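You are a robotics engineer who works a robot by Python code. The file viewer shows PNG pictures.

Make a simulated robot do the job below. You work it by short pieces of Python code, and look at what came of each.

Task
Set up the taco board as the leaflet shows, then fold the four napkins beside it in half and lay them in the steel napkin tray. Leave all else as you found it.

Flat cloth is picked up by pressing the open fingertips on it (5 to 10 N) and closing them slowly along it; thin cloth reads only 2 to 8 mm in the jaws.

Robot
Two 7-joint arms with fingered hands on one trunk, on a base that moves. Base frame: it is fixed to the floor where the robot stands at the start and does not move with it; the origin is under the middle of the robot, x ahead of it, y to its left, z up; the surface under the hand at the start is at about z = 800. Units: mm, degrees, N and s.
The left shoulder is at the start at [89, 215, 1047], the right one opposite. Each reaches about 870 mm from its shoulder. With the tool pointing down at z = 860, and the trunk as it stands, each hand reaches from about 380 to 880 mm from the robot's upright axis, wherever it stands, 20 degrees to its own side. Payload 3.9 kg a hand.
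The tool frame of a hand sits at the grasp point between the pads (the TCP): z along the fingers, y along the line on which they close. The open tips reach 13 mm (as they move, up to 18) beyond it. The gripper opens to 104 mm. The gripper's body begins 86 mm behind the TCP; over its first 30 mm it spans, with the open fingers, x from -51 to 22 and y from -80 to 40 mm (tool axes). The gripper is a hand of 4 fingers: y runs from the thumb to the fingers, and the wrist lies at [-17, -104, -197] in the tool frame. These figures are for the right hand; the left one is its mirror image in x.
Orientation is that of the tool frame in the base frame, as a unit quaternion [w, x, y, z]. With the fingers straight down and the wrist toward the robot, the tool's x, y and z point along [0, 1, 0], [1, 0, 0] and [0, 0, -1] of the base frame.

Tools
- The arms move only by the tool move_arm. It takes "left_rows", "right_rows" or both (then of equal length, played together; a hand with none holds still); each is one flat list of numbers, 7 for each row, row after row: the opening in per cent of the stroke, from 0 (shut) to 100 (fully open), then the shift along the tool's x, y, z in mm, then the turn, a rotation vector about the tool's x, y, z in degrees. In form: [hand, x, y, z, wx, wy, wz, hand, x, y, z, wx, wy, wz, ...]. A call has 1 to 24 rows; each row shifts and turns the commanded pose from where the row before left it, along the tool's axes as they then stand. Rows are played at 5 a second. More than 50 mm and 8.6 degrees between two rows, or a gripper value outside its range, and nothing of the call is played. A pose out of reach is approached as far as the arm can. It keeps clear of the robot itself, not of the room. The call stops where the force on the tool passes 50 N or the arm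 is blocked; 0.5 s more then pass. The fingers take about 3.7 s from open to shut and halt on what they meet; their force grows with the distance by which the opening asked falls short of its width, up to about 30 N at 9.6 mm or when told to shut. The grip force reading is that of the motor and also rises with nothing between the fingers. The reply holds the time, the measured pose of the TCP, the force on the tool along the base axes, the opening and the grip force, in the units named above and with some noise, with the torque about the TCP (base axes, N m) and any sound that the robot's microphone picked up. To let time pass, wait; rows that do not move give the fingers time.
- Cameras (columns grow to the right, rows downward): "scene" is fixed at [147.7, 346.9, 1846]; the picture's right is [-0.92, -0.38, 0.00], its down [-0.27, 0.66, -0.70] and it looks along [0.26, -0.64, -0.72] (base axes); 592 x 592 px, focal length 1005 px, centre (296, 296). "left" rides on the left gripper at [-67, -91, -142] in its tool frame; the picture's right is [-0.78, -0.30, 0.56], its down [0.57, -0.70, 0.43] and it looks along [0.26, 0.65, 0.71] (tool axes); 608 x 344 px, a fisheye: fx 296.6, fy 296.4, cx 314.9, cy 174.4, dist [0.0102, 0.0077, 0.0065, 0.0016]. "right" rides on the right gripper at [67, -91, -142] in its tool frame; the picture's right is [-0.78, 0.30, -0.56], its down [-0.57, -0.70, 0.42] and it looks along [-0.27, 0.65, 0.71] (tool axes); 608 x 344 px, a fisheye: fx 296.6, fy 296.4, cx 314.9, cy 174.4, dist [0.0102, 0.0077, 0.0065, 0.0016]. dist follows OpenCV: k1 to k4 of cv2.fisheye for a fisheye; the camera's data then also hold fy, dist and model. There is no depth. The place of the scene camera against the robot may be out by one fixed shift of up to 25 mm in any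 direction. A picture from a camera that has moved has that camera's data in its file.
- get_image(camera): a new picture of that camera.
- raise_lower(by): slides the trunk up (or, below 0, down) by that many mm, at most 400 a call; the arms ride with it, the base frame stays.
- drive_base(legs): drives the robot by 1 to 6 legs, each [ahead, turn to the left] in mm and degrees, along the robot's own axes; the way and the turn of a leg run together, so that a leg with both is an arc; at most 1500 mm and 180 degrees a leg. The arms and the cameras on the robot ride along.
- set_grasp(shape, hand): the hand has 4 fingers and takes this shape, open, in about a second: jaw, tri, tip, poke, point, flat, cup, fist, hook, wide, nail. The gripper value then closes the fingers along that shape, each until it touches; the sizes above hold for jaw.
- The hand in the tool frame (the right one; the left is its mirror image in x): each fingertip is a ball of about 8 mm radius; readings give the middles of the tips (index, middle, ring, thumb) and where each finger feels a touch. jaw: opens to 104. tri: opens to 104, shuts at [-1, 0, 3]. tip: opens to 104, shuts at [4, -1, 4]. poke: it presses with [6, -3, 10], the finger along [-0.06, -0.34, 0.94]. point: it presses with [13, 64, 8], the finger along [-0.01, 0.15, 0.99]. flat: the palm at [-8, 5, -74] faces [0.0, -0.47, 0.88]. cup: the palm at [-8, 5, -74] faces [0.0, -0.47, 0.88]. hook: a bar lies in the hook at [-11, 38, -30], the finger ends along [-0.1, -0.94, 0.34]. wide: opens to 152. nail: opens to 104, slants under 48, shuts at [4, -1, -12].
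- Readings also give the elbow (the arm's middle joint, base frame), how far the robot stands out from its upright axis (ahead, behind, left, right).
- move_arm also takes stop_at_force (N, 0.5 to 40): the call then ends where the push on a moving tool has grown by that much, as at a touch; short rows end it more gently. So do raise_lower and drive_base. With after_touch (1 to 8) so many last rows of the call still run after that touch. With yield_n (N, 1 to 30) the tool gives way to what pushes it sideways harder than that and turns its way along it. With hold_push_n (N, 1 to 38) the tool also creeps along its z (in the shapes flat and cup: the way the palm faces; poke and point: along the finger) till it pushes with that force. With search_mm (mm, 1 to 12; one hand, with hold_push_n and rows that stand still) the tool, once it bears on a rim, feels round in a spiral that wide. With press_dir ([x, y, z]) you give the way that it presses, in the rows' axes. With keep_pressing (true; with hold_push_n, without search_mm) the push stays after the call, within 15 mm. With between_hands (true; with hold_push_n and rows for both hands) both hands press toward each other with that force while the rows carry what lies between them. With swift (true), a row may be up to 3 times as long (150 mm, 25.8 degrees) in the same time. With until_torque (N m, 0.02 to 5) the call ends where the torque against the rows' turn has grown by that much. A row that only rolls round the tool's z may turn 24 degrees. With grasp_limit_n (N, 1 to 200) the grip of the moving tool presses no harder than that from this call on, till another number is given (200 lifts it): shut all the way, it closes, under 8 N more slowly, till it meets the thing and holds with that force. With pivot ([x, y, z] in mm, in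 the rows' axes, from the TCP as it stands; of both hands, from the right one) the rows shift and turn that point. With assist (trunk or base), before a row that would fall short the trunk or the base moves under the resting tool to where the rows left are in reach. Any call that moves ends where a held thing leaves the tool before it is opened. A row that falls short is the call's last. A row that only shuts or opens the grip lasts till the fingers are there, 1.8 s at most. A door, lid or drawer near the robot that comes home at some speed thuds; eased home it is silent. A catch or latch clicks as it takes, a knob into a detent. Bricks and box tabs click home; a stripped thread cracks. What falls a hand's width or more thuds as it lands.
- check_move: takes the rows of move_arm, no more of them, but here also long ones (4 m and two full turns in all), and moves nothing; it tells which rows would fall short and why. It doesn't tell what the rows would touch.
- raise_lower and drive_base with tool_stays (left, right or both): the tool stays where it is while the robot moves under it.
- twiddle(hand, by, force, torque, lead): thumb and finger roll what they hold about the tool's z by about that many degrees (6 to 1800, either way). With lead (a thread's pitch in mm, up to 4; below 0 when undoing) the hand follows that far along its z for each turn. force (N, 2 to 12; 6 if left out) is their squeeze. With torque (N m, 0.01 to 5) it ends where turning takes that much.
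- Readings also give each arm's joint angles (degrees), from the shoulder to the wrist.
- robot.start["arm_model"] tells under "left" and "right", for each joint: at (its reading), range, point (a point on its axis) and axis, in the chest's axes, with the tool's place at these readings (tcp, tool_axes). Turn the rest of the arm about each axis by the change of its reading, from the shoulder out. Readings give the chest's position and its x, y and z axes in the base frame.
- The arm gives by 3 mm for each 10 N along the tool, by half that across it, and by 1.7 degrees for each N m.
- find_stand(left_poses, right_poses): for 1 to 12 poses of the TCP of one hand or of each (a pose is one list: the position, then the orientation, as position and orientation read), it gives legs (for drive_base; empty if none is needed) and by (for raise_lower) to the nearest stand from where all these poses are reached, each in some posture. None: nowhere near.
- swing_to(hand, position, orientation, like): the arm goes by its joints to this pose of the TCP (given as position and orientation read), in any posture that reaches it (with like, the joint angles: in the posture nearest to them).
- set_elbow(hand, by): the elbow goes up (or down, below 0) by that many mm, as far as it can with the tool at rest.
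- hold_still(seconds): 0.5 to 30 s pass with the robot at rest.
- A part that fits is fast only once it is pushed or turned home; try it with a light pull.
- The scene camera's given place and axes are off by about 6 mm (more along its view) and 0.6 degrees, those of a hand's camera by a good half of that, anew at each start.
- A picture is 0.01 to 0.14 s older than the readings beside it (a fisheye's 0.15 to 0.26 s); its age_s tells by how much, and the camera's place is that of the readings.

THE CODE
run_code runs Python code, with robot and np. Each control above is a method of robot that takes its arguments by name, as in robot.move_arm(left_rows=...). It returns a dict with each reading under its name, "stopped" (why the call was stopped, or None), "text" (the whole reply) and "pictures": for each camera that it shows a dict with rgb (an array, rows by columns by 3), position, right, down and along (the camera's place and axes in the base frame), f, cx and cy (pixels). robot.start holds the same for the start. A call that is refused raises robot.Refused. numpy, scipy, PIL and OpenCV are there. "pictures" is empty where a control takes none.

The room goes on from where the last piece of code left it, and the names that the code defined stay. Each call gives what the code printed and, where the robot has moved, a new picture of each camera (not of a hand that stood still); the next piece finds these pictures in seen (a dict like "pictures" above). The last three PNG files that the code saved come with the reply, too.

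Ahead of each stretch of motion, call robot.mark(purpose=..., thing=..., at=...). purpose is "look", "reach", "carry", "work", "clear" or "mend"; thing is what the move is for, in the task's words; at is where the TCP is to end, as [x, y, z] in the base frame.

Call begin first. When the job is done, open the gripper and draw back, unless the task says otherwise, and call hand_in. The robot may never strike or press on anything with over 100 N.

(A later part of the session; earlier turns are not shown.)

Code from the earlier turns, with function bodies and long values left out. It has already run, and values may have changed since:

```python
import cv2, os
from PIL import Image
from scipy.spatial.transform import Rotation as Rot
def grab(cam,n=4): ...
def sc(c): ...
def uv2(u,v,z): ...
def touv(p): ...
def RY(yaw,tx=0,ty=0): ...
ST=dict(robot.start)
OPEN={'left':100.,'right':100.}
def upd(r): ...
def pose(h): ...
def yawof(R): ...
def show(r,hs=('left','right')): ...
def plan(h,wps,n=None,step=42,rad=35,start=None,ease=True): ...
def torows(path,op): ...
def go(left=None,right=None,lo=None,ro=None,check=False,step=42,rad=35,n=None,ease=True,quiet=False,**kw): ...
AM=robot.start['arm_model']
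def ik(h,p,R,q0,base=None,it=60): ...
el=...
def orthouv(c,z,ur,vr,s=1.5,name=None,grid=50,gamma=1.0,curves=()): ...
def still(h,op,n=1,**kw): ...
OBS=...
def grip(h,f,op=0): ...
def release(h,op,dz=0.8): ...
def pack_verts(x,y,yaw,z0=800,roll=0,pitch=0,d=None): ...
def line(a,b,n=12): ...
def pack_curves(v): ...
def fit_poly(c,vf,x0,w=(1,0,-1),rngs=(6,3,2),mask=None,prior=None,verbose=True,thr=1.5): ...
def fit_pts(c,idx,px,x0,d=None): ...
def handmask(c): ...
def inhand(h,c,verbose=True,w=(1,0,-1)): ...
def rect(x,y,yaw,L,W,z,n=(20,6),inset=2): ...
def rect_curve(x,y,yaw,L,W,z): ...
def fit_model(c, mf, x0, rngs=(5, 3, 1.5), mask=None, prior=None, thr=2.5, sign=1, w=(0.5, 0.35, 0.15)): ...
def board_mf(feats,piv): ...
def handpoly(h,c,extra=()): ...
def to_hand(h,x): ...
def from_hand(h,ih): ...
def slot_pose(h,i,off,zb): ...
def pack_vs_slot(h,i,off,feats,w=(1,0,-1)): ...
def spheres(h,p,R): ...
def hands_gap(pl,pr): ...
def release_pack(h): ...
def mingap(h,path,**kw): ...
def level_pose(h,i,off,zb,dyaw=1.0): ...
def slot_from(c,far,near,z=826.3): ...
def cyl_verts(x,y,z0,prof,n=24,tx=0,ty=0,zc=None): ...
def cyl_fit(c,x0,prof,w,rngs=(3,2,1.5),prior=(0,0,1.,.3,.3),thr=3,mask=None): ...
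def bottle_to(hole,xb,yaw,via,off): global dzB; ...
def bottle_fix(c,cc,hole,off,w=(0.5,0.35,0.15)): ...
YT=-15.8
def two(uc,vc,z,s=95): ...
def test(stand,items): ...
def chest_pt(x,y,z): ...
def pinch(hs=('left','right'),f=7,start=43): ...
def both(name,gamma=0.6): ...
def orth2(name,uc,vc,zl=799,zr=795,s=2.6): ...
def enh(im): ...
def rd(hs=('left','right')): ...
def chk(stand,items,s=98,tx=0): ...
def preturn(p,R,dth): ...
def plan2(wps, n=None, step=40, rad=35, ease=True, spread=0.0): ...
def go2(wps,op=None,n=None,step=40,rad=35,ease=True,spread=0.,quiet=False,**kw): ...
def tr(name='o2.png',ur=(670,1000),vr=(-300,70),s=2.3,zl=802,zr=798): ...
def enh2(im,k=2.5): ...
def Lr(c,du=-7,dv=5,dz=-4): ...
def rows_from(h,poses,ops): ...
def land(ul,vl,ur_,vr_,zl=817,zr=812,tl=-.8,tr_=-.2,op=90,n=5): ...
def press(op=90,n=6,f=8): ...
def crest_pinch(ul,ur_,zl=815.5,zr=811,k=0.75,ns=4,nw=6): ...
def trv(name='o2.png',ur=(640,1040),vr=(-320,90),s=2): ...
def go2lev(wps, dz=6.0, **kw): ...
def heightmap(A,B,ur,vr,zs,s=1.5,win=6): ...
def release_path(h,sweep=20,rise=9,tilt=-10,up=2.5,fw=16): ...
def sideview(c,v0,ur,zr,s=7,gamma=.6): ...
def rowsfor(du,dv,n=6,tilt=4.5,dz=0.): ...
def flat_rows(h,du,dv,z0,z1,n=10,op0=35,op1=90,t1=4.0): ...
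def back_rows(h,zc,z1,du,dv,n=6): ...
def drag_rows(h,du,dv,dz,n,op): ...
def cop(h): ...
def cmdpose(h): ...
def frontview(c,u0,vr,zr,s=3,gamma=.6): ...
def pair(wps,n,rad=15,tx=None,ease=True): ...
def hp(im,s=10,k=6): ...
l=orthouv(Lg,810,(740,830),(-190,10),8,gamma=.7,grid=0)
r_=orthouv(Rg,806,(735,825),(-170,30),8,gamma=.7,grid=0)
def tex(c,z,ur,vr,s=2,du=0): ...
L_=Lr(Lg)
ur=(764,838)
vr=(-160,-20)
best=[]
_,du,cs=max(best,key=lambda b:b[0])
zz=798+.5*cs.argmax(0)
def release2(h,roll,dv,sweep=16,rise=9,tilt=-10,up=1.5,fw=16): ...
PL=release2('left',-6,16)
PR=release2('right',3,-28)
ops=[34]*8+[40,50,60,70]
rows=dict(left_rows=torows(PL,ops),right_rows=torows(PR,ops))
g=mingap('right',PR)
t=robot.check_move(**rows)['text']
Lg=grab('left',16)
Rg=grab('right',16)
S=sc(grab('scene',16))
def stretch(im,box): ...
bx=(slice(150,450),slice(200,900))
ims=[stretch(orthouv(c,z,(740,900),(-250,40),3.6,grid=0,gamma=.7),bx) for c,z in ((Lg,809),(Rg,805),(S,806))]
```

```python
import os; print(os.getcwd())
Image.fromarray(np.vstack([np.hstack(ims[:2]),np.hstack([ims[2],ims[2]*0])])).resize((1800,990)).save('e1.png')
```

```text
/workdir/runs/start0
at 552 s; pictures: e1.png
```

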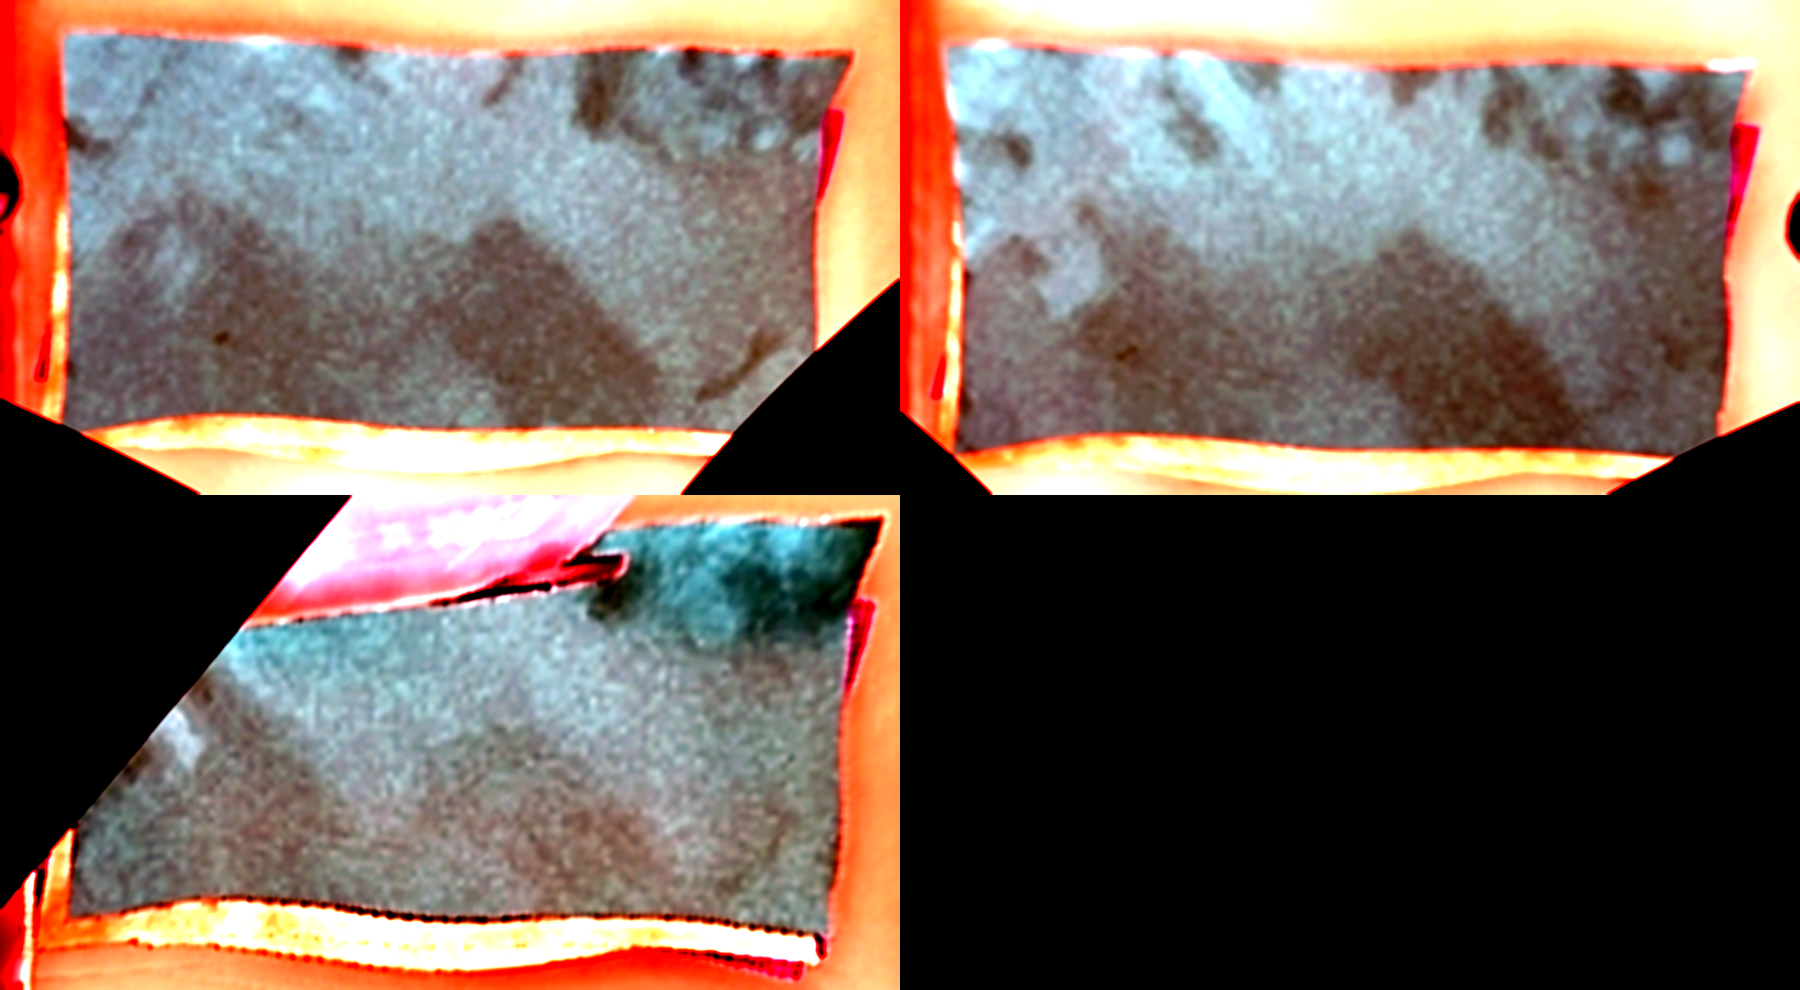

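```python
Lg=grab('left',30); Rg=grab('right',30); L_=Lr(Lg); ur=(766,876); vr=(-205,10)
def tex(c,z,ur,vr,s=2,du=0):
    a=orthouv(c,z,(ur[0]+du,ur[1]+du+.01),vr,s,grid=0).astype(np.float32).sum(2); d=cv2.GaussianBlur(a,(0,0),.5*s)-cv2.GaussianBlur(a,(0,0),1.6*s); return np.clip(d,-4,4)
zs=np.arange(796,822,.5); B=[tex(Rg,z,ur,vr) for z in zs]; best=[]
for du in np.arange(-4,4.1,.75):
    cs=[]
    for z,b in zip(zs,B):
        a=tex(L_,z,ur,vr,2,du); n0=min(a.shape[0],b.shape[0]); a=a[:n0]; b=b[:n0]; G=lambda x:cv2.GaussianBlur(x,(0,0),sigmaX=18,sigmaY=9)
        cs.append(G(a*b)/np.sqrt(G(a*a)*G(b*b)+1e-6))
    best.append((np.array(cs)[:,:218]))
A=np.array(best); sc_=A.max(1); print(sc_.mean((1,2)).round(2))
cs=A.max(0); zz=zs[cs.argmax(0)]; np.set_printoptions(linewidth=200)
print('rows u from 876 down by 8; cols v from 0 by -20'); print(zz[::16,20::40]); print(cs.max(0)[::16,20::40].round(1))
```

```text
[0.14 0.15 0.16 0.15 0.13 0.1  0.1  0.1  0.12 0.14 0.14]
rows u from 876 down by 8; cols v from 0 by -20
[[796.  796.  821.  819.  821.  818.  821.5 820.5 821.5 821.5 821.5]
 [796.  796.  796.  819.5 821.5 817.5 821.5 821.5 821.5 821.5 821.5]
 [796.  809.  808.5 820.5 821.5 803.  803.  798.  819.5 800.  821.5]
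 [818.5 821.5 812.  818.5 815.5 804.  807.5 802.5 820.5 818.  796. ]
 [821.5 803.5 806.5 805.  816.  814.5 809.5 807.5 812.5 796.  796. ]
 [796.  806.5 810.5 807.5 801.  816.5 818.5 810.  796.  796.  821. ]
 [796.  812.  813.  809.5 813.5 810.5 821.5 803.  797.  810.5 798.5]
 [796.  818.  817.5 817.  814.  811.  821.5 803.  796.  816.5 807. ]
 [796.  821.5 808.  820.  814.  804.5 819.5 821.  796.  800.  807.5]
 [796.  800.  815.5 817.5 816.5 799.5 818.5 821.5 799.  796.  813.5]
 [796.  806.5 818.  819.  814.5 814.5 815.  811.  809.5 815.  810.5]
 [796.  796.  821.5 816.  812.5 798.  812.  801.5 815.  801.  812.5]
 [796.  796.  821.5 808.5 796.5 809.5 821.5 798.5 796.  801.  800. ]
 [796.  796.  797.5 808.5 797.5 818.5 816.5 821.  816.  796.  803. ]]
[[0.6 0.5 0.6 0.4 0.7 0.6 0.8 0.8 0.7 0.8 0.8]
 [0.5 0.4 0.3 0.3 0.4 0.3 0.4 0.5 0.3 0.5 0.5]
 [0.3 0.2 0.3 0.2 0.1 0.2 0.3 0.1 0.2 0.1 0.4]
 [0.2 0.1 0.3 0.2 0.2 0.2 0.3 0.1 0.1 0.1 0.2]
 [0.2 0.1 0.2 0.1 0.2 0.2 0.2 0.1 0.2 0.2 0.2]
 [0.2 0.2 0.1 0.2 0.1 0.2 0.2 0.2 0.3 0.2 0.2]
 [0.3 0.1 0.1 0.2 0.3 0.2 0.2 0.3 0.3 0.2 0.2]
 [0.4 0.2 0.2 0.2 0.3 0.2 0.1 0.2 0.3 0.2 0.2]
 [0.3 0.2 0.2 0.2 0.2 0.2 0.1 0.3 0.2 0.2 0.2]
 [0.3 0.2 0.2 0.1 0.1 0.2 0.1 0.2 0.1 0.2 0.3]
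 [0.4 0.2 0.1 0.1 0.2 0.2 0.2 0.2 0.2 0.2 0.2]
 [0.4 0.2 0.1 0.1 0.2 0.2 0.1 0.2 0.2 0.1 0.3]
 [0.4 0.4 0.2 0.3 0.3 0.2 0.2 0.2 0.3 0.2 0.2]
 [0.5 0.4 0.2 0.3 0.3 0.2 0.3 0.2 0.1 0.3 0.2]]
at 552 s; pictures: none, as the robot has not moved
```

```python
S=sc(grab('scene',24))
def strip(c,z,vr): return orthouv(c,z,(742,900),vr,6.5,grid=0,gamma=.65)
Image.fromarray(np.hstack([strip(Lg,809,(-5,38)),strip(Rg,805,(0,43)),strip(S,806,(0,43)),strip(Lg,809,(-243,-200)),strip(Rg,805,(-243,-200)),strip(S,806,(-248,-205))])).save('e2.png')
```

```text
at 552 s; pictures: e2.png
```

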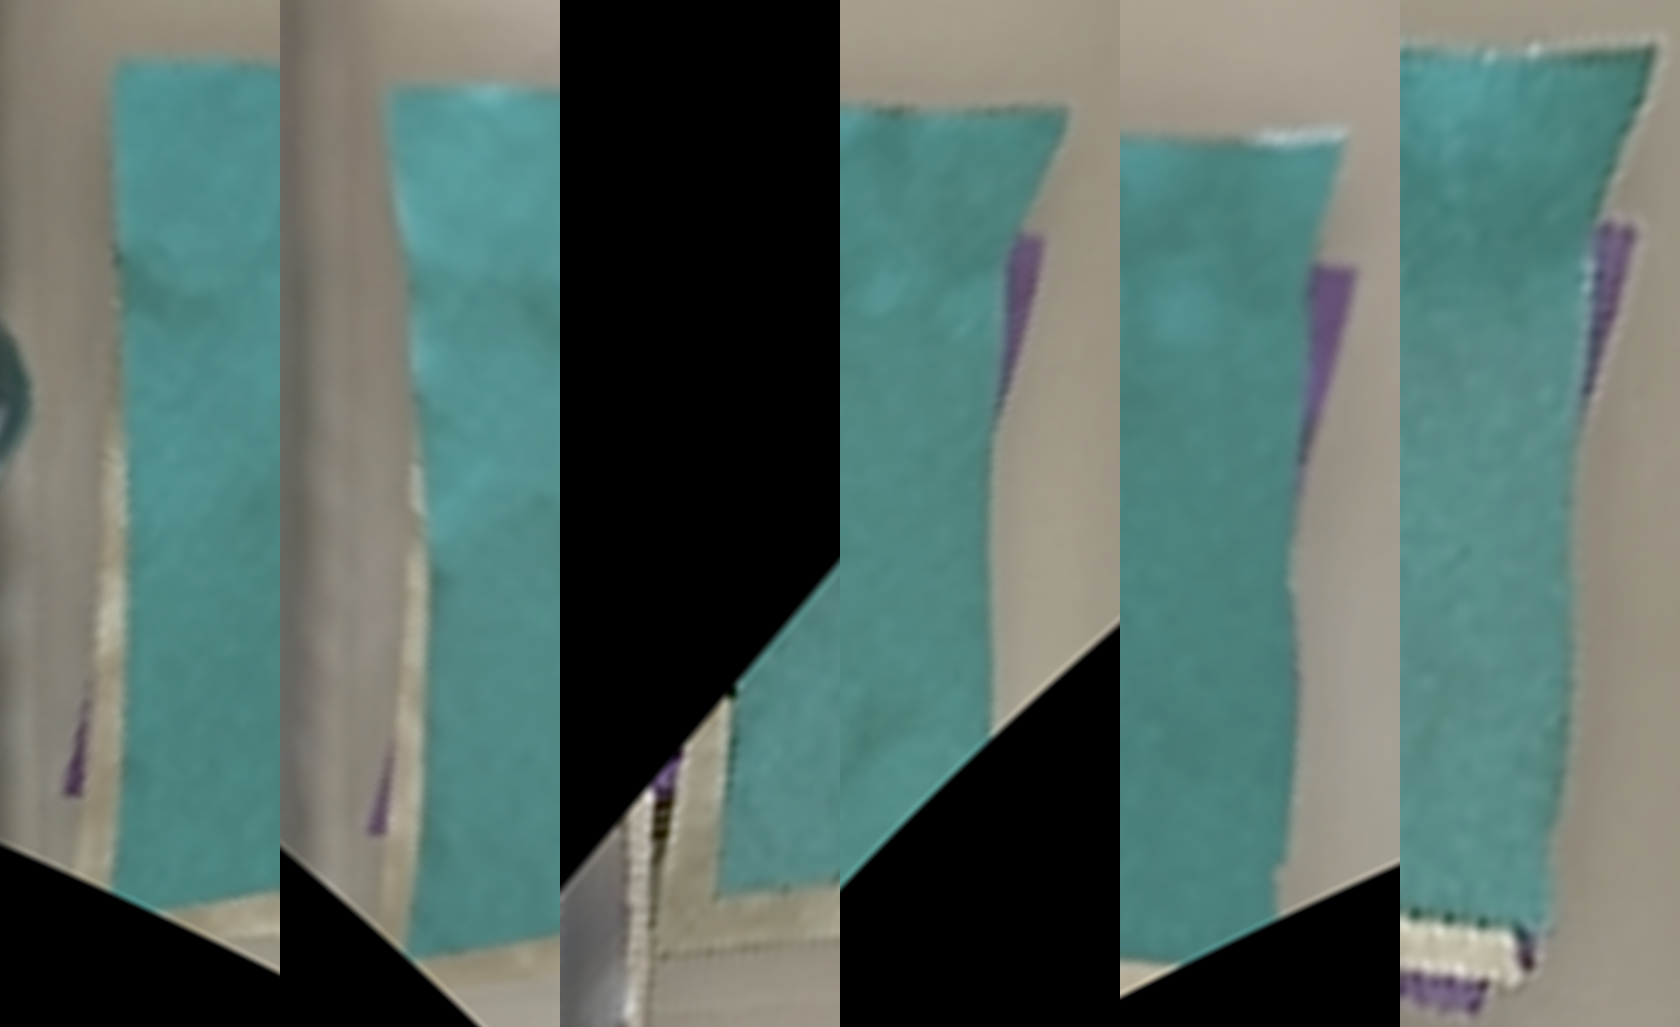

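```python
x,y,hd=ST['robot x, y, heading']; cz=ST['chest position'][2]
def after(leg):
    d,t=leg; a=np.radians(t); ch=d if abs(t)<1e-6 else d*np.sin(a/2)/(a/2); m=np.radians(hd)+a/2
    return (x+ch*np.cos(m),y+ch*np.sin(m),hd+t,cz)
def prepose(p,R,leg):
    X,Y,H,_=after(leg); Q=Rot.from_euler('z',hd-H,degrees=True); return np.array([x,y,0])+Q.apply(np.array(p)-[X,Y,0]),Q*R
for leg in ([-110,32],[0,40],[-60,38],[-140,36],[-100,40]):
    b=after(leg); print(leg,'base uv',touv([b[0],b[1],0])[:2],'rel',round(b[2]-YT,1))
    for h,v_ in (('left',630),('right',436)):
        q=ST[h+'_joint angles']; p1,R1=prepose(uv2(545,v_,895),RY(YT),leg)
        for p,R in plan(h,[(p1,R1)],n=10): q,e,pts,m=ik(h,p,R,q,it=25)
        o=''
        for u_,z_,tx in ((545,895,0),(545,812,-6),(575,812,-6),(635,818,15),(570,995,0)):
            q,e,pts,m=ik(h,uv2(u_,v_,z_),RY(YT,tx),q,b); o+=' m%d%s'%(m,'!%d'%e if e>1 else '')
            if z_==812 and u_==575: qq=q.round(); el=touv(pts[3]).round()
        print('   ',h,o,qq,el,'pre',touv(p1))
```

```text
[-110, 32] base uv [ 18.2 193.3] rel 19.6
    left  m37 m42 m48 m55 m41 [ 53.  65. -74.  95.  47. -31.  44.] [ 118.  699. 1099.] pre [804.7 291.3 895. ]
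    right  m26 m28 m31 m41 m29 [ 71.  24. -89.  89.  31. -84. 111.] [ 446.   78. 1076.] pre [701.9 126.8 895. ]
[0, 40] base uv [126.6 200.1] rel 27.6
    left  m21 m27 m33 m57 m24 [ 49.  70. -74. 111.  37. -32.  50.] [ 124.  720. 1103.] pre [723.4 260.5 895. ]
    right  m20 m17 m19 m35 m20 [ 75.  33. -98. 113.  36. -96. 133.] [ 584.  114. 1106.] pre [598.7 111.9 895. ]
[-60, 38] base uv [ 68.1 193.4] rel 25.6
    left  m32 m37 m43 m60 m35 [ 53.  64. -74. 101.  44. -33.  44.] [ 118.  705. 1094.] pre [771.2 250.6 895. ]
    right  m25 m23 m24 m38 m27 [ 72.  32. -94. 103.  33. -90. 122.] [ 520.   90. 1093.] pre [651.8  97.7 895. ]
[-140, 36] base uv [-10.5 186.7] rel 23.6
    left  m49 m53 m60 m28!11 m54 [ 58.  53. -74.  83.  54. -33.  34.] [ 111.  673. 1084.] pre [836.5 232.3 895. ]
    right  m25 m29 m32 m41 m29 [ 68.  28. -86.  88.  30. -83. 109.] [ 429.   78. 1071.] pre [722.5  75.3 895. ]
[-100, 40] base uv [ 29.5 187.2] rel 27.6
    left  m43 m47 m54 m39 m48 [ 58.  54. -74.  89.  51. -34.  37.] [ 111.  682. 1083.] pre [806.2 208.  895. ]
    right  m25 m25 m27 m39 m28 [ 70.  35. -90.  99.  32. -87. 117.] [ 486.   82. 1086.] pre [681.5  59.4 895. ]
at 552 s; pictures: none, as the robot has not moved
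```

```python
leg=[-60,38]
pl1,Rl1=prepose(uv2(555,630,918),RY(YT,-3),leg); pr1,Rr1=prepose(uv2(550,434,914),RY(YT,-3),leg)
n=12
PL=plan('left',[(uv2(815,90,945),RY(YT-14)),(pl1,Rl1)],n=n,rad=60); PR=plan('right',[(uv2(770,-90,945),RY(YT-14)),(pr1,Rr1)],n=n,rad=60)
ops=np.linspace(68,44,n); rows=dict(left_rows=torows(PL,ops),right_rows=torows(PR,ops)); print(hands_gap(PL,PR)); g=mingap('right',PR); t=robot.check_move(**rows)['text']; print(t[:400])
if g>15 and t.startswith('every') and hands_gap(PL,PR)[0]>3:
    robot.mark(purpose='reach',thing='orange napkin',at=[float(a) for a in uv2(555,630,918)])
    r=upd(robot.move_arm(**rows)); OPEN['left']=OPEN['right']=44.; print(r['stopped'])
    if not r['stopped']:
        r=upd(robot.drive_base(legs=[leg])); show(r); Lg,Rg=orth2('o2.png',540,533)
```

```text
(7, 6, 'cam', 'cam')
margin 16 err 0.0 q [ 84.  38. -89. 115.  50. -96. 123.] {}
every row is in reach
left fingertips at the last pose, as now bent (base frame): [[832.0, -18.0, 915.0], [850.0, -5.0, 915.0], [834.0, 49.0, 970.0], [790.0, 58.0, 911.0]]
right fingertips at the last pose, as now bent (base frame): [[690.0, -117.0, 913.0], [672.0, -131.0, 913.0], [625.0, -98.0, 969.0], [628.0, -52.0, 910.0]]
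None
t 557.2 stopped: None base [118.5, 166.2, 10.0] chest z 1151.6
left [704.1 456.9 916.5] uv [553.1 631.3 916.5] yaw -15.4 z [ 0.049 -0.015 -0.999] F [0.3, 0.2, -0.2] T [-0.04, 0.03, -0.02] w 46.3 g 0.1 
   tips [[-9.8, 30.9, 4.8], [11.1, 30.0, 4.4], [30.2, -7.5, -54.2], [0.5, -32.4, 3.0]] q [75.4, 76.5, -87.1, 112.9, 61.7, -36.6, 43.9] elbow [294.1, 658.9, 1194.9]
right [646.5 268.7 915. ] uv [548.9 434.6 915. ] yaw -15.3 z [ 0.047 -0.012 -0.999] F [-0.6, 0.0, -0.2] T [-0.01, -0.1, 0.0] w 45.8 g 0.1 
   tips [[10.2, 30.5, 3.7], [-11.1, 28.8, 3.5], [-29.5, -7.5, -53.9], [0.1, -32.5, 2.9]] q [44.5, 15.9, -54.2, 106.9, 5.9, -114.8, 86.6] elbow [457.9, -26.1, 962.8]
at 557 s; pictures: scene, right, left, o2.png
```

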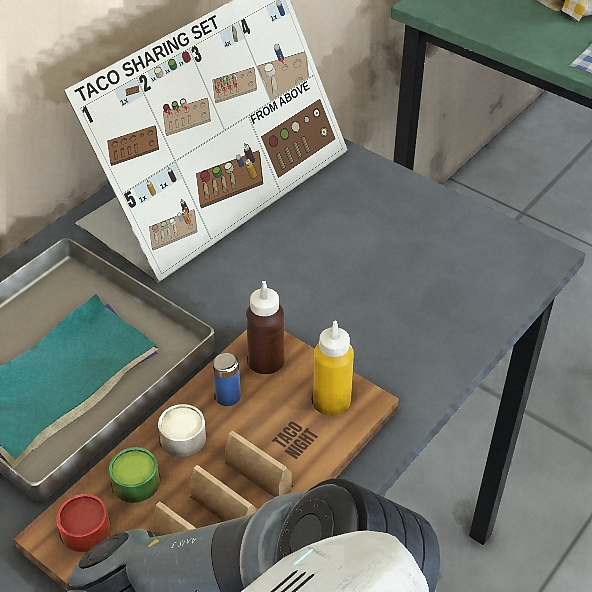

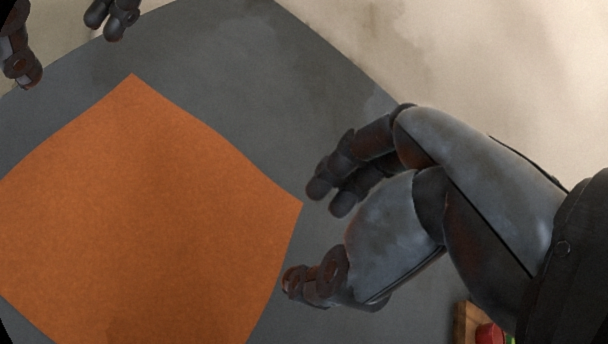

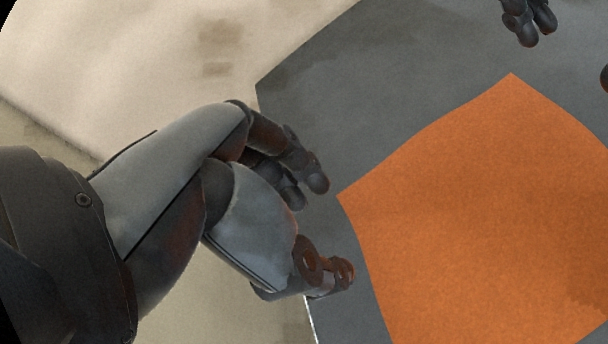

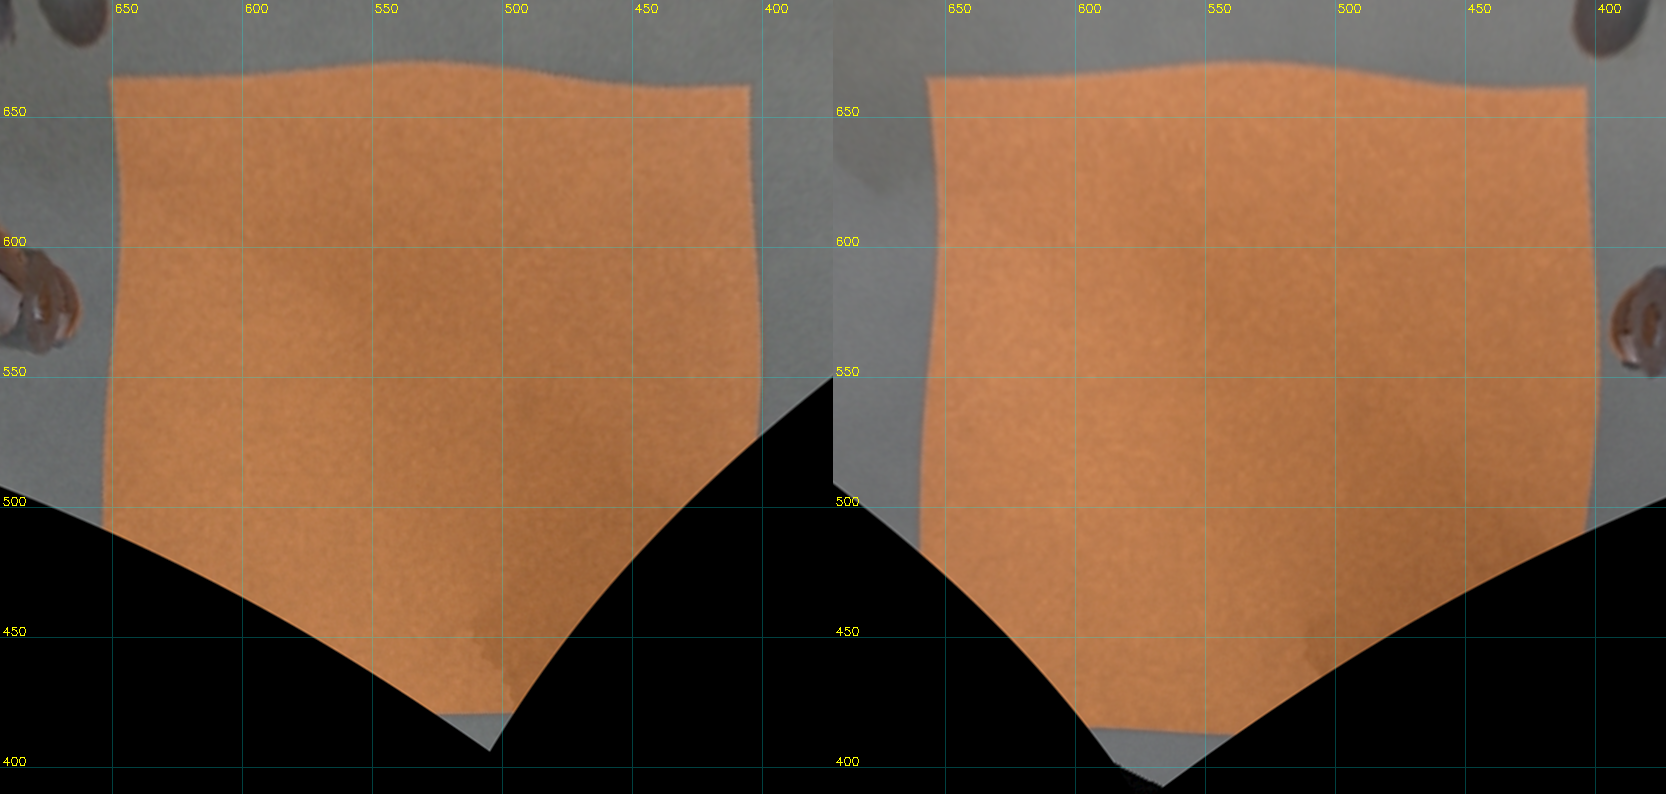

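```python
print(OBS); print(AM['right']['range'])
robot.mark(purpose='reach',thing='orange napkin',at=[float(a) for a in pose('right')[0]])
r=upd(robot.set_elbow(hand='right',by=130)); show(r,('right',))
```

```text
{'shaker': (524, -365, 894, 17), 'brown': (503, -439, 975, 8), 'browncap': (503, -439, 945, 20), 'brownsh': (503, -439, 919, 25), 'pack4': (437, -271, 876, 12), 'pack4b': (410, -264, 876, 12), 'yellow': (398, -410, 975, 8), 'yellowcap': (398, -410, 945, 20)}
[[-66.0, 170.0], [-23.0, 147.0], [-147.0, 147.0], [2.0, 144.0], [-164.0, 164.0], [-115.0, 115.0], [-172.0, 172.0]]
t 558.4 stopped: None base [118.4, 166.2, 10.0] chest z 1150.7
right [645.9 268.8 915.5] uv [548.3 434.5 915.5] yaw -15.4 z [ 0.045 -0.016 -0.999] F [-0.8, 0.4, -0.1] T [-0.04, -0.12, -0.02] w 45.8 g 0.1 
   tips [[10.2, 30.5, 3.7], [-11.1, 28.8, 3.5], [-29.5, -7.5, -53.9], [0.1, -32.5, 2.9]] q [68.8, 34.1, -74.9, 113.5, 37.6, -105.8, 112.4] elbow [525.1, -67.0, 1089.0]
at 558 s; pictures: scene
```

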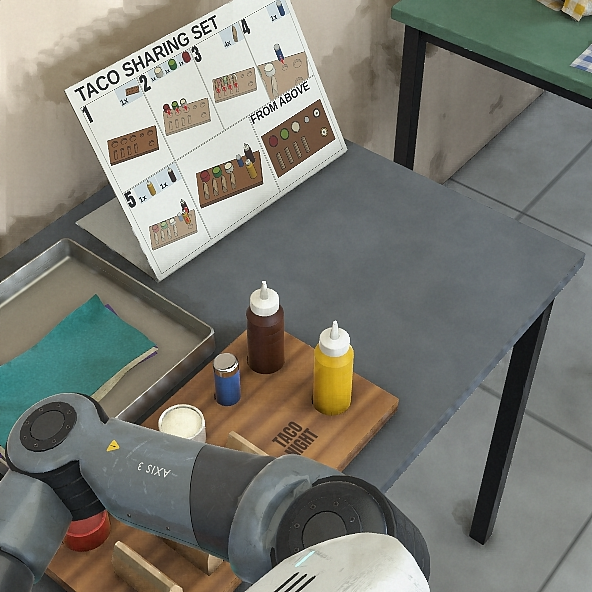

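```python
robot.mark(purpose='reach',thing='orange napkin',at=[float(a) for a in uv2(547,622,822)])
r=go(left=[(uv2(547,622,822),RY(YT,-6))],right=[(uv2(541.5,429,819),RY(YT,-6))],lo=44,ro=44,n=5)
Lg,Rg=orth2('o2.png',540,527)
```

```text
t 559.8 stopped: None base [118.4, 166.2, 10.0] chest z 1151.6
left [695.6 449.6 821.7] uv [546.9 622.  821.7] yaw -15.8 z [ 0.101 -0.031 -0.994] F [0.0, 0.0, -0.3] T [-0.02, -0.02, 0.0] w 46.3 g 0.1 
   tips [[-9.8, 30.9, 4.8], [11.1, 30.0, 4.4], [30.2, -7.5, -54.2], [0.5, -32.4, 3.0]] q [60.3, 70.8, -86.2, 107.8, 37.2, -28.5, 56.9] elbow [295.0, 659.0, 1134.1]
right [637.9 265.9 819. ] uv [541.4 429.5 819. ] yaw -15.5 z [ 0.103 -0.027 -0.994] F [-1.4, 0.1, 0.3] T [0.0, -0.15, 0.01] w 45.8 g 0.1 
   tips [[10.2, 30.5, 3.7], [-11.1, 28.8, 3.5], [-29.5, -7.5, -53.9], [0.1, -32.5, 2.9]] q [63.1, 31.0, -86.4, 108.0, 25.7, -99.1, 119.1] elbow [512.0, -64.2, 1050.9]
   left joints allow a turn about the tool's z of : [20.0, -30.0]
   right joints allow a turn about the tool's z of : [60.0, -100.0]
at 560 s; pictures: scene, right, left, o2.png
```

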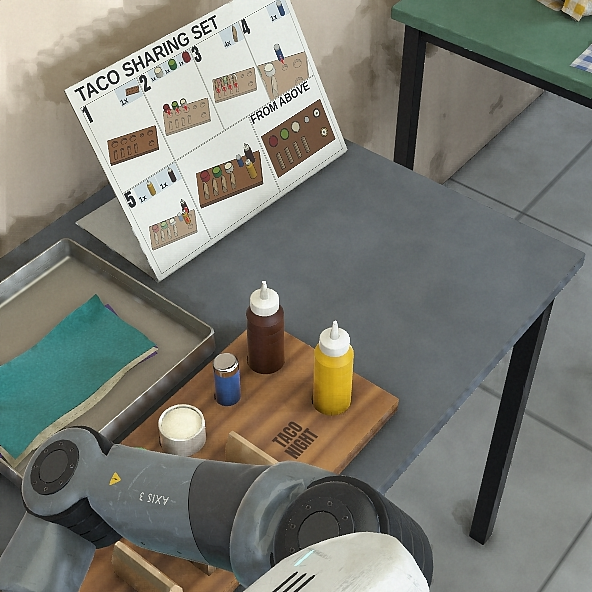

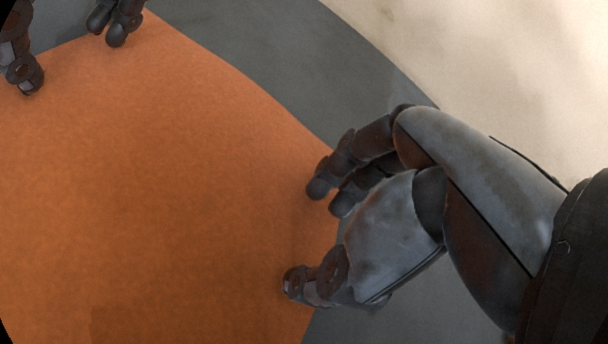

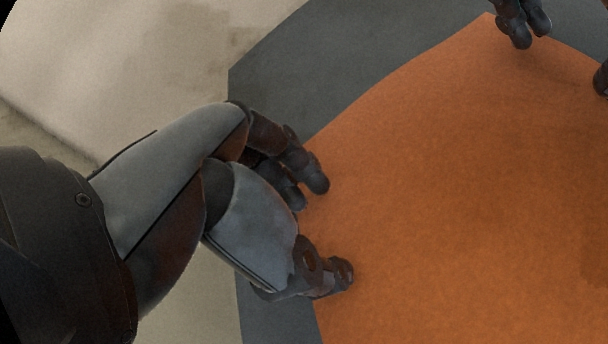

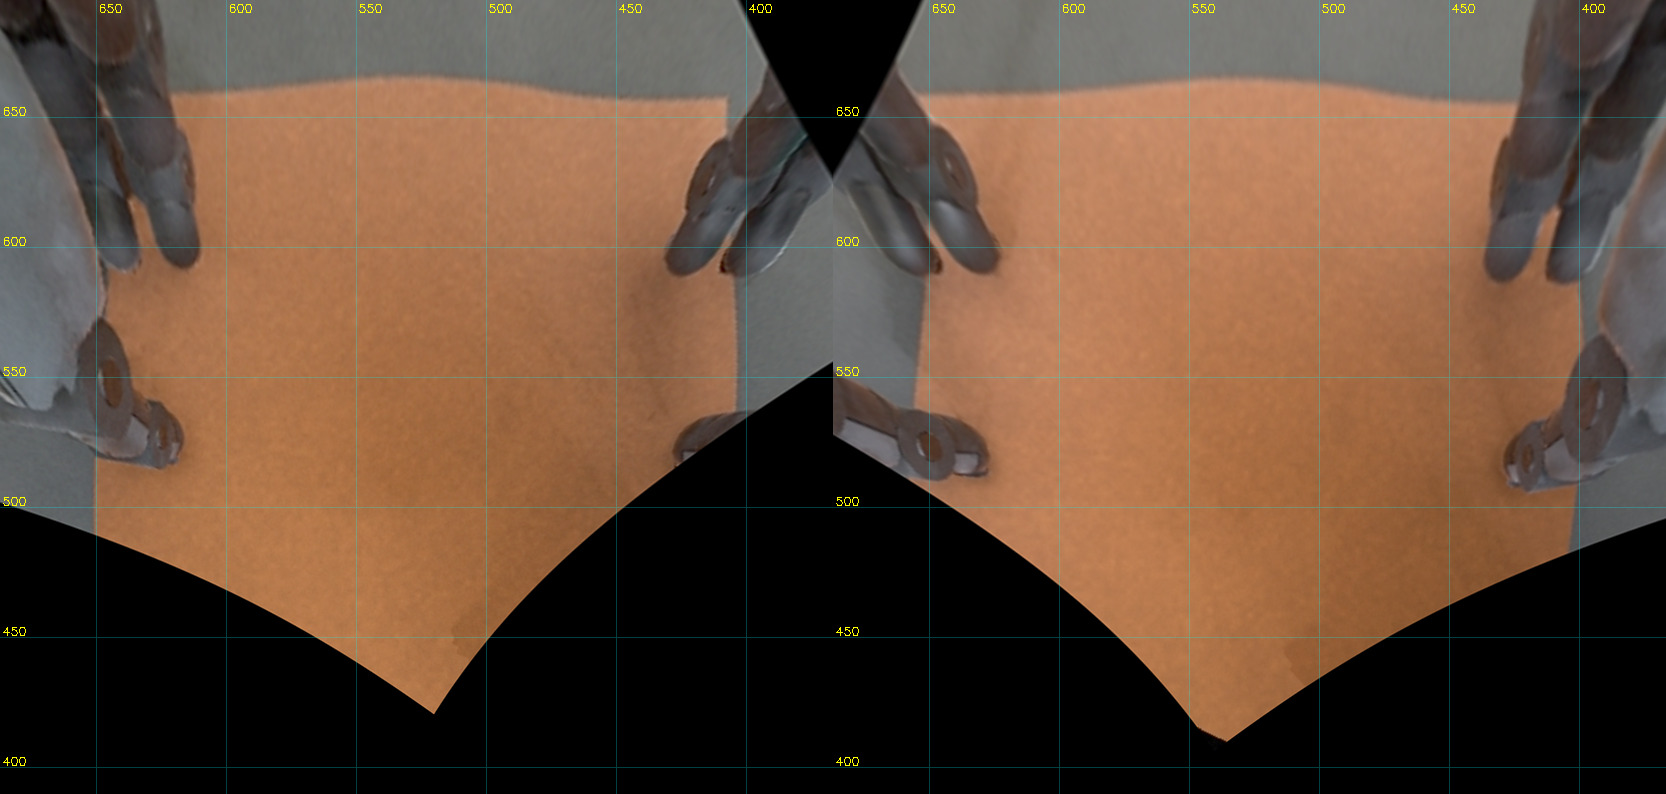

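```python
robot.mark(purpose='work',thing='orange napkin',at=[float(a) for a in uv2(555,622,814)])
rows={}
for h,tg in (('left',(542.5,622,815.5)),('right',(539,429.5,812.5))):
    p,R=pose(h); T=uv2(*tg); rows[h+'_rows']=torows([(p,R),(T+[0,0,2.5],R),(T,R)],44)
r=upd(robot.move_arm(**rows)); rd()
r=still(('left','right'),44,5,hold_push_n=5); print(r['stopped']); rd()
if min(ST['left_contact_force'][2],ST['right_contact_force'][2])>3.5:
    r=upd(robot.move_arm(left_rows=drag_rows('left',14,0,0,4,44)[7:],right_rows=drag_rows('right',14,0,0,4,44)[7:])); print(r['stopped']); rd()
Lg,Rg=orth2('o2.png',540,527); both('b.png');
```

```text
left [542.1 622.  815.4] [[-9.8, 30.9, 4.8], [11.1, 30.0, 4.4], [30.2, -7.5, -54.2], [0.5, -32.4, 3.0]] w 46.3 g 0.0 F [0.3, -0.2, -0.4] T [0.02, 0.02, 0.02]
right [539.1 429.9 812.2] [[10.2, 30.5, 3.7], [-11.1, 28.8, 3.5], [-29.5, -7.5, -53.9], [0.1, -32.5, 2.9]] w 45.6 g 0.1 F [-1.1, 0.0, 0.6] T [0.0, -0.13, 0.0]
None
left [542.6 621.7 815. ] [[-9.8, 30.9, 4.8], [11.1, 30.0, 4.4], [30.2, -7.5, -54.2], [0.5, -32.4, 3.0]] w 46.3 g 0.1 F [-0.6, 0.7, 5.4] T [0.05, 0.2, 0.0]
right [538.7 429.7 811.9] [[10.2, 30.5, 3.7], [-11.1, 28.8, 3.5], [-29.5, -7.5, -53.9], [0.3, -31.4, 2.5]] w 45.6 g 0.1 F [-0.9, 0.3, 4.7] T [0.06, 0.05, 0.0]
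None
left [555.1 621.8 815.2] [[-9.8, 30.9, 4.8], [11.1, 30.0, 4.4], [30.2, -7.5, -54.2], [0.5, -32.4, 3.0]] w 46.3 g 0.1 F [-3.1, 1.3, 4.3] T [0.02, 0.17, -0.01]
right [549.8 430.3 811.9] [[10.2, 30.5, 3.7], [-11.1, 28.8, 3.5], [-29.5, -7.5, -53.9], [-0.3, -34.9, 3.7]] w 47.2 g 0.2 F [-4.5, 1.0, 5.8] T [0.07, 0.18, 0.01]
at 564 s; pictures: scene, right, left, o2.png, b.png
```

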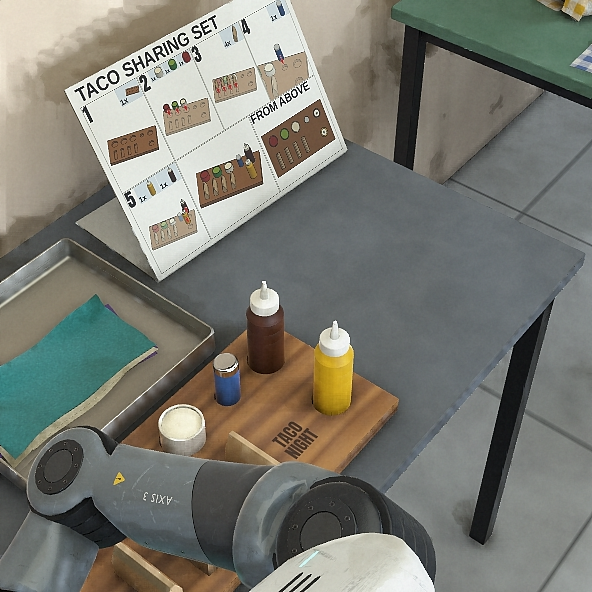

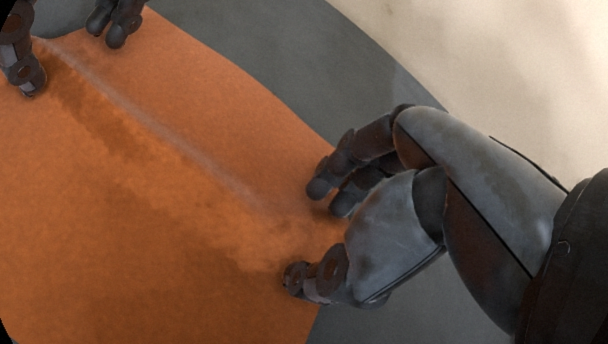

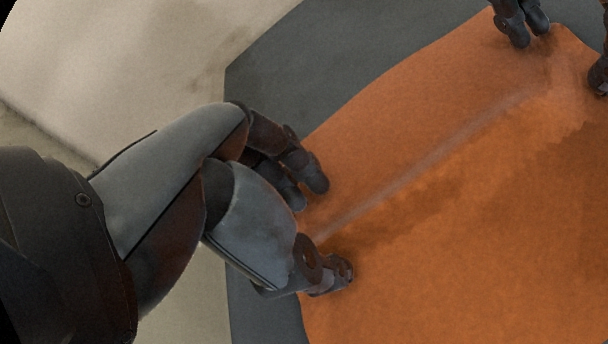

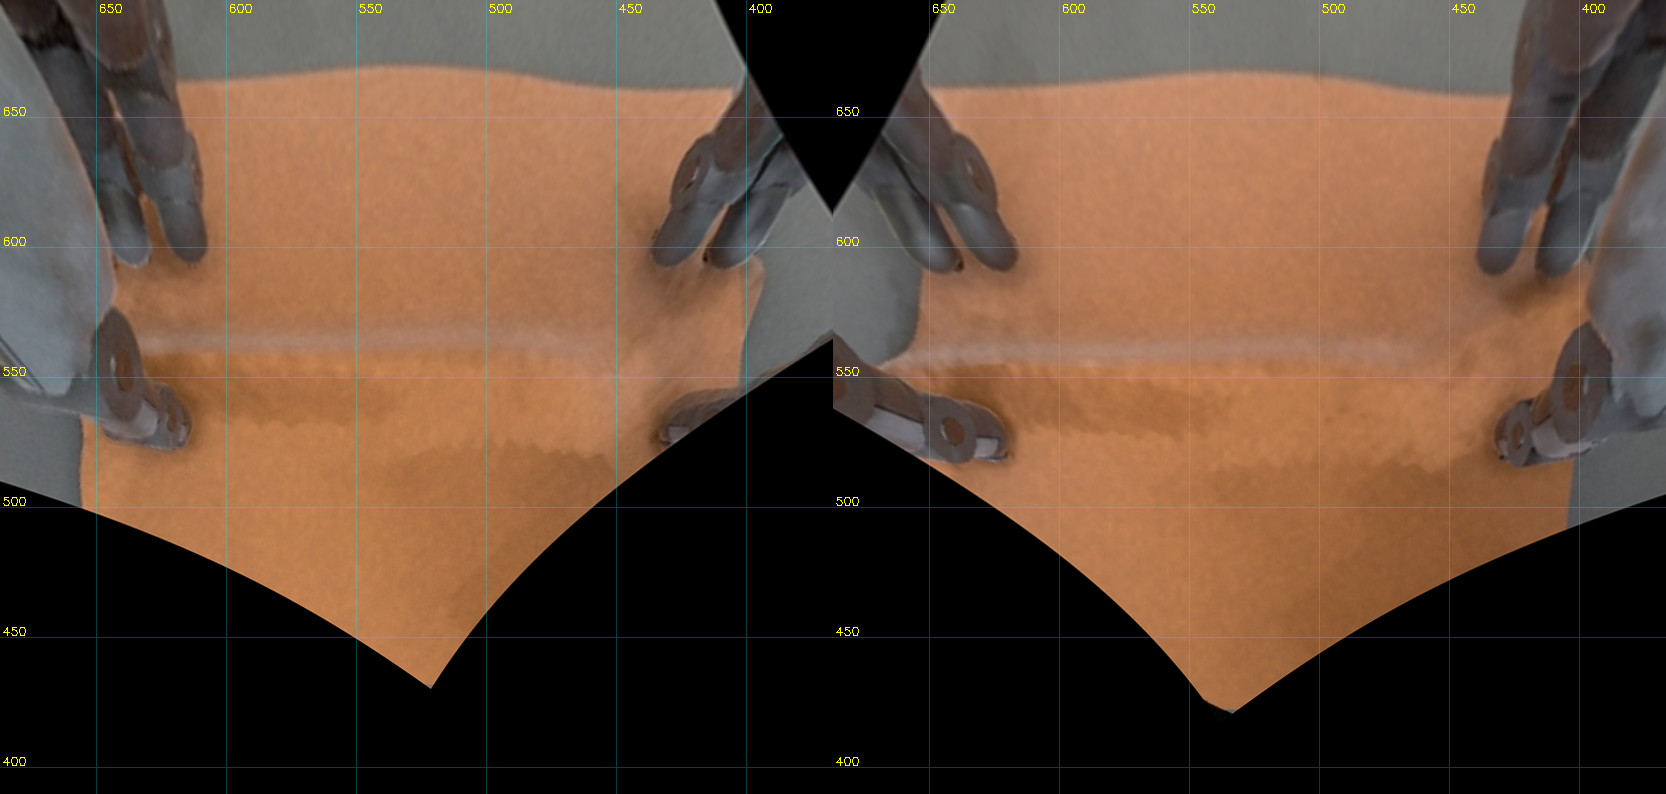

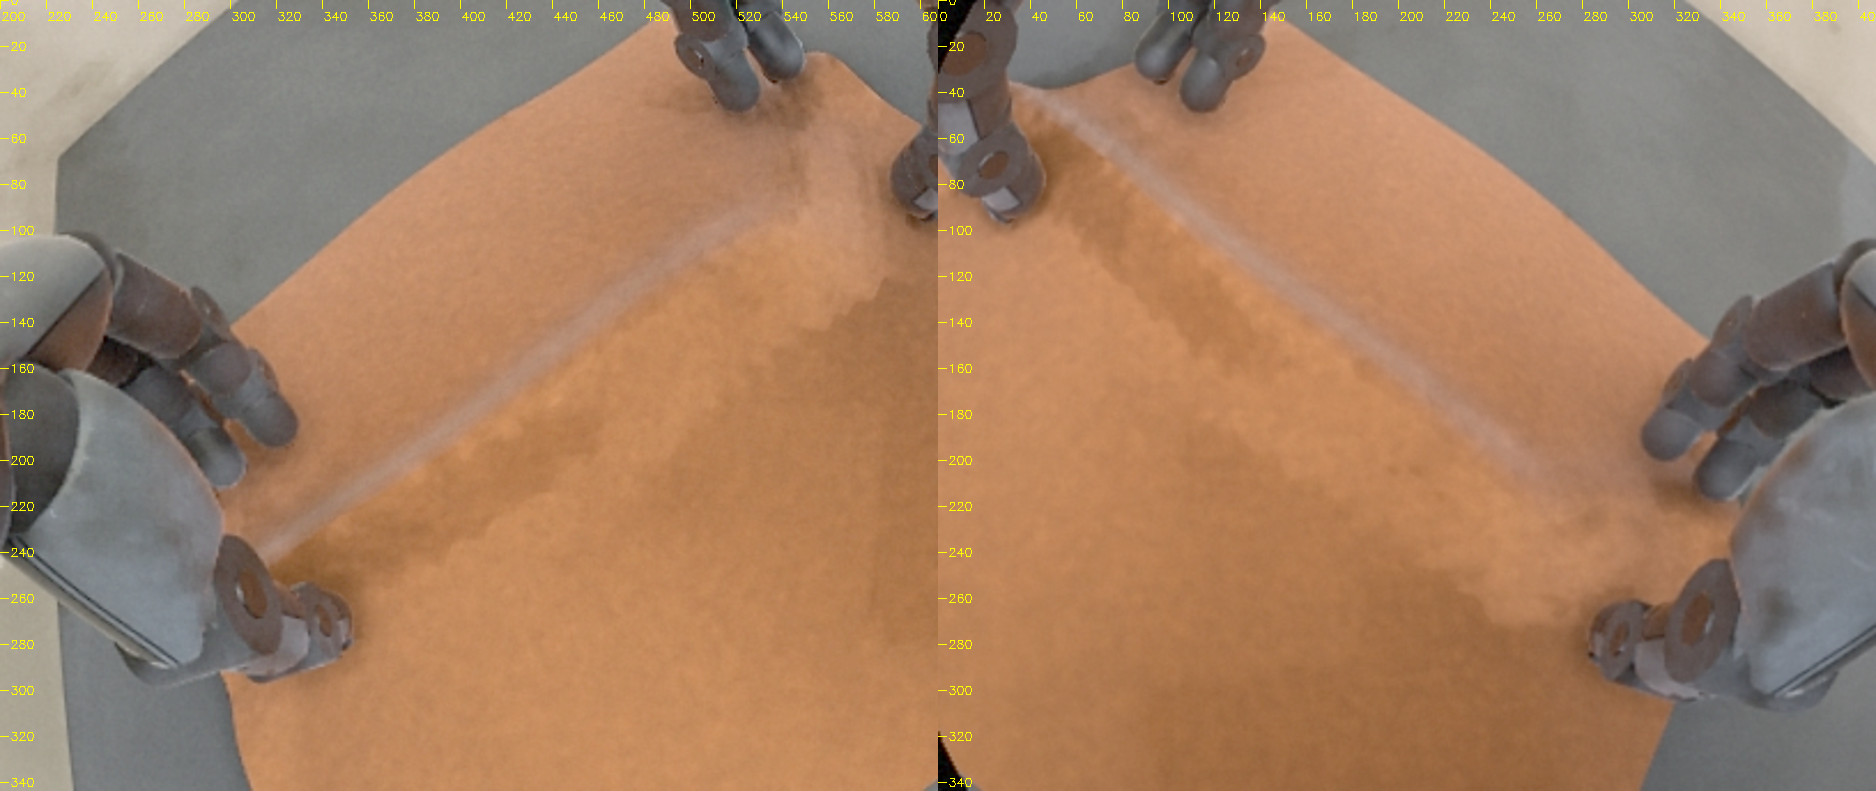

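```python
robot.mark(purpose='work',thing='orange napkin',at=[float(a) for a in uv2(565,622,813)])
r=upd(robot.move_arm(left_rows=drag_rows('left',11,0,0,3,44)[7:],right_rows=drag_rows('right',14,0,0,3,44)[7:])); print(r['stopped']); rd()
Lg,Rg=orth2('o2.png',545,527)
```

```text
None
left [566.4 621.6 815.3] [[-9.8, 30.9, 4.8], [11.1, 30.0, 4.4], [30.2, -7.5, -54.2], [0.2, -32.7, 2.4]] w 46.5 g 0.1 F [-2.8, 1.1, 4.2] T [0.02, 0.19, 0.0]
right [565.1 430.1 811.2] [[10.2, 30.5, 3.7], [-11.1, 28.8, 3.5], [-29.5, -7.5, -53.9], [0.3, -32.1, 3.2]] w 46.1 g 0.2 F [-3.8, 1.5, 4.1] T [0.01, 0.03, -0.03]
at 565 s; pictures: scene, right, left, o2.png
```

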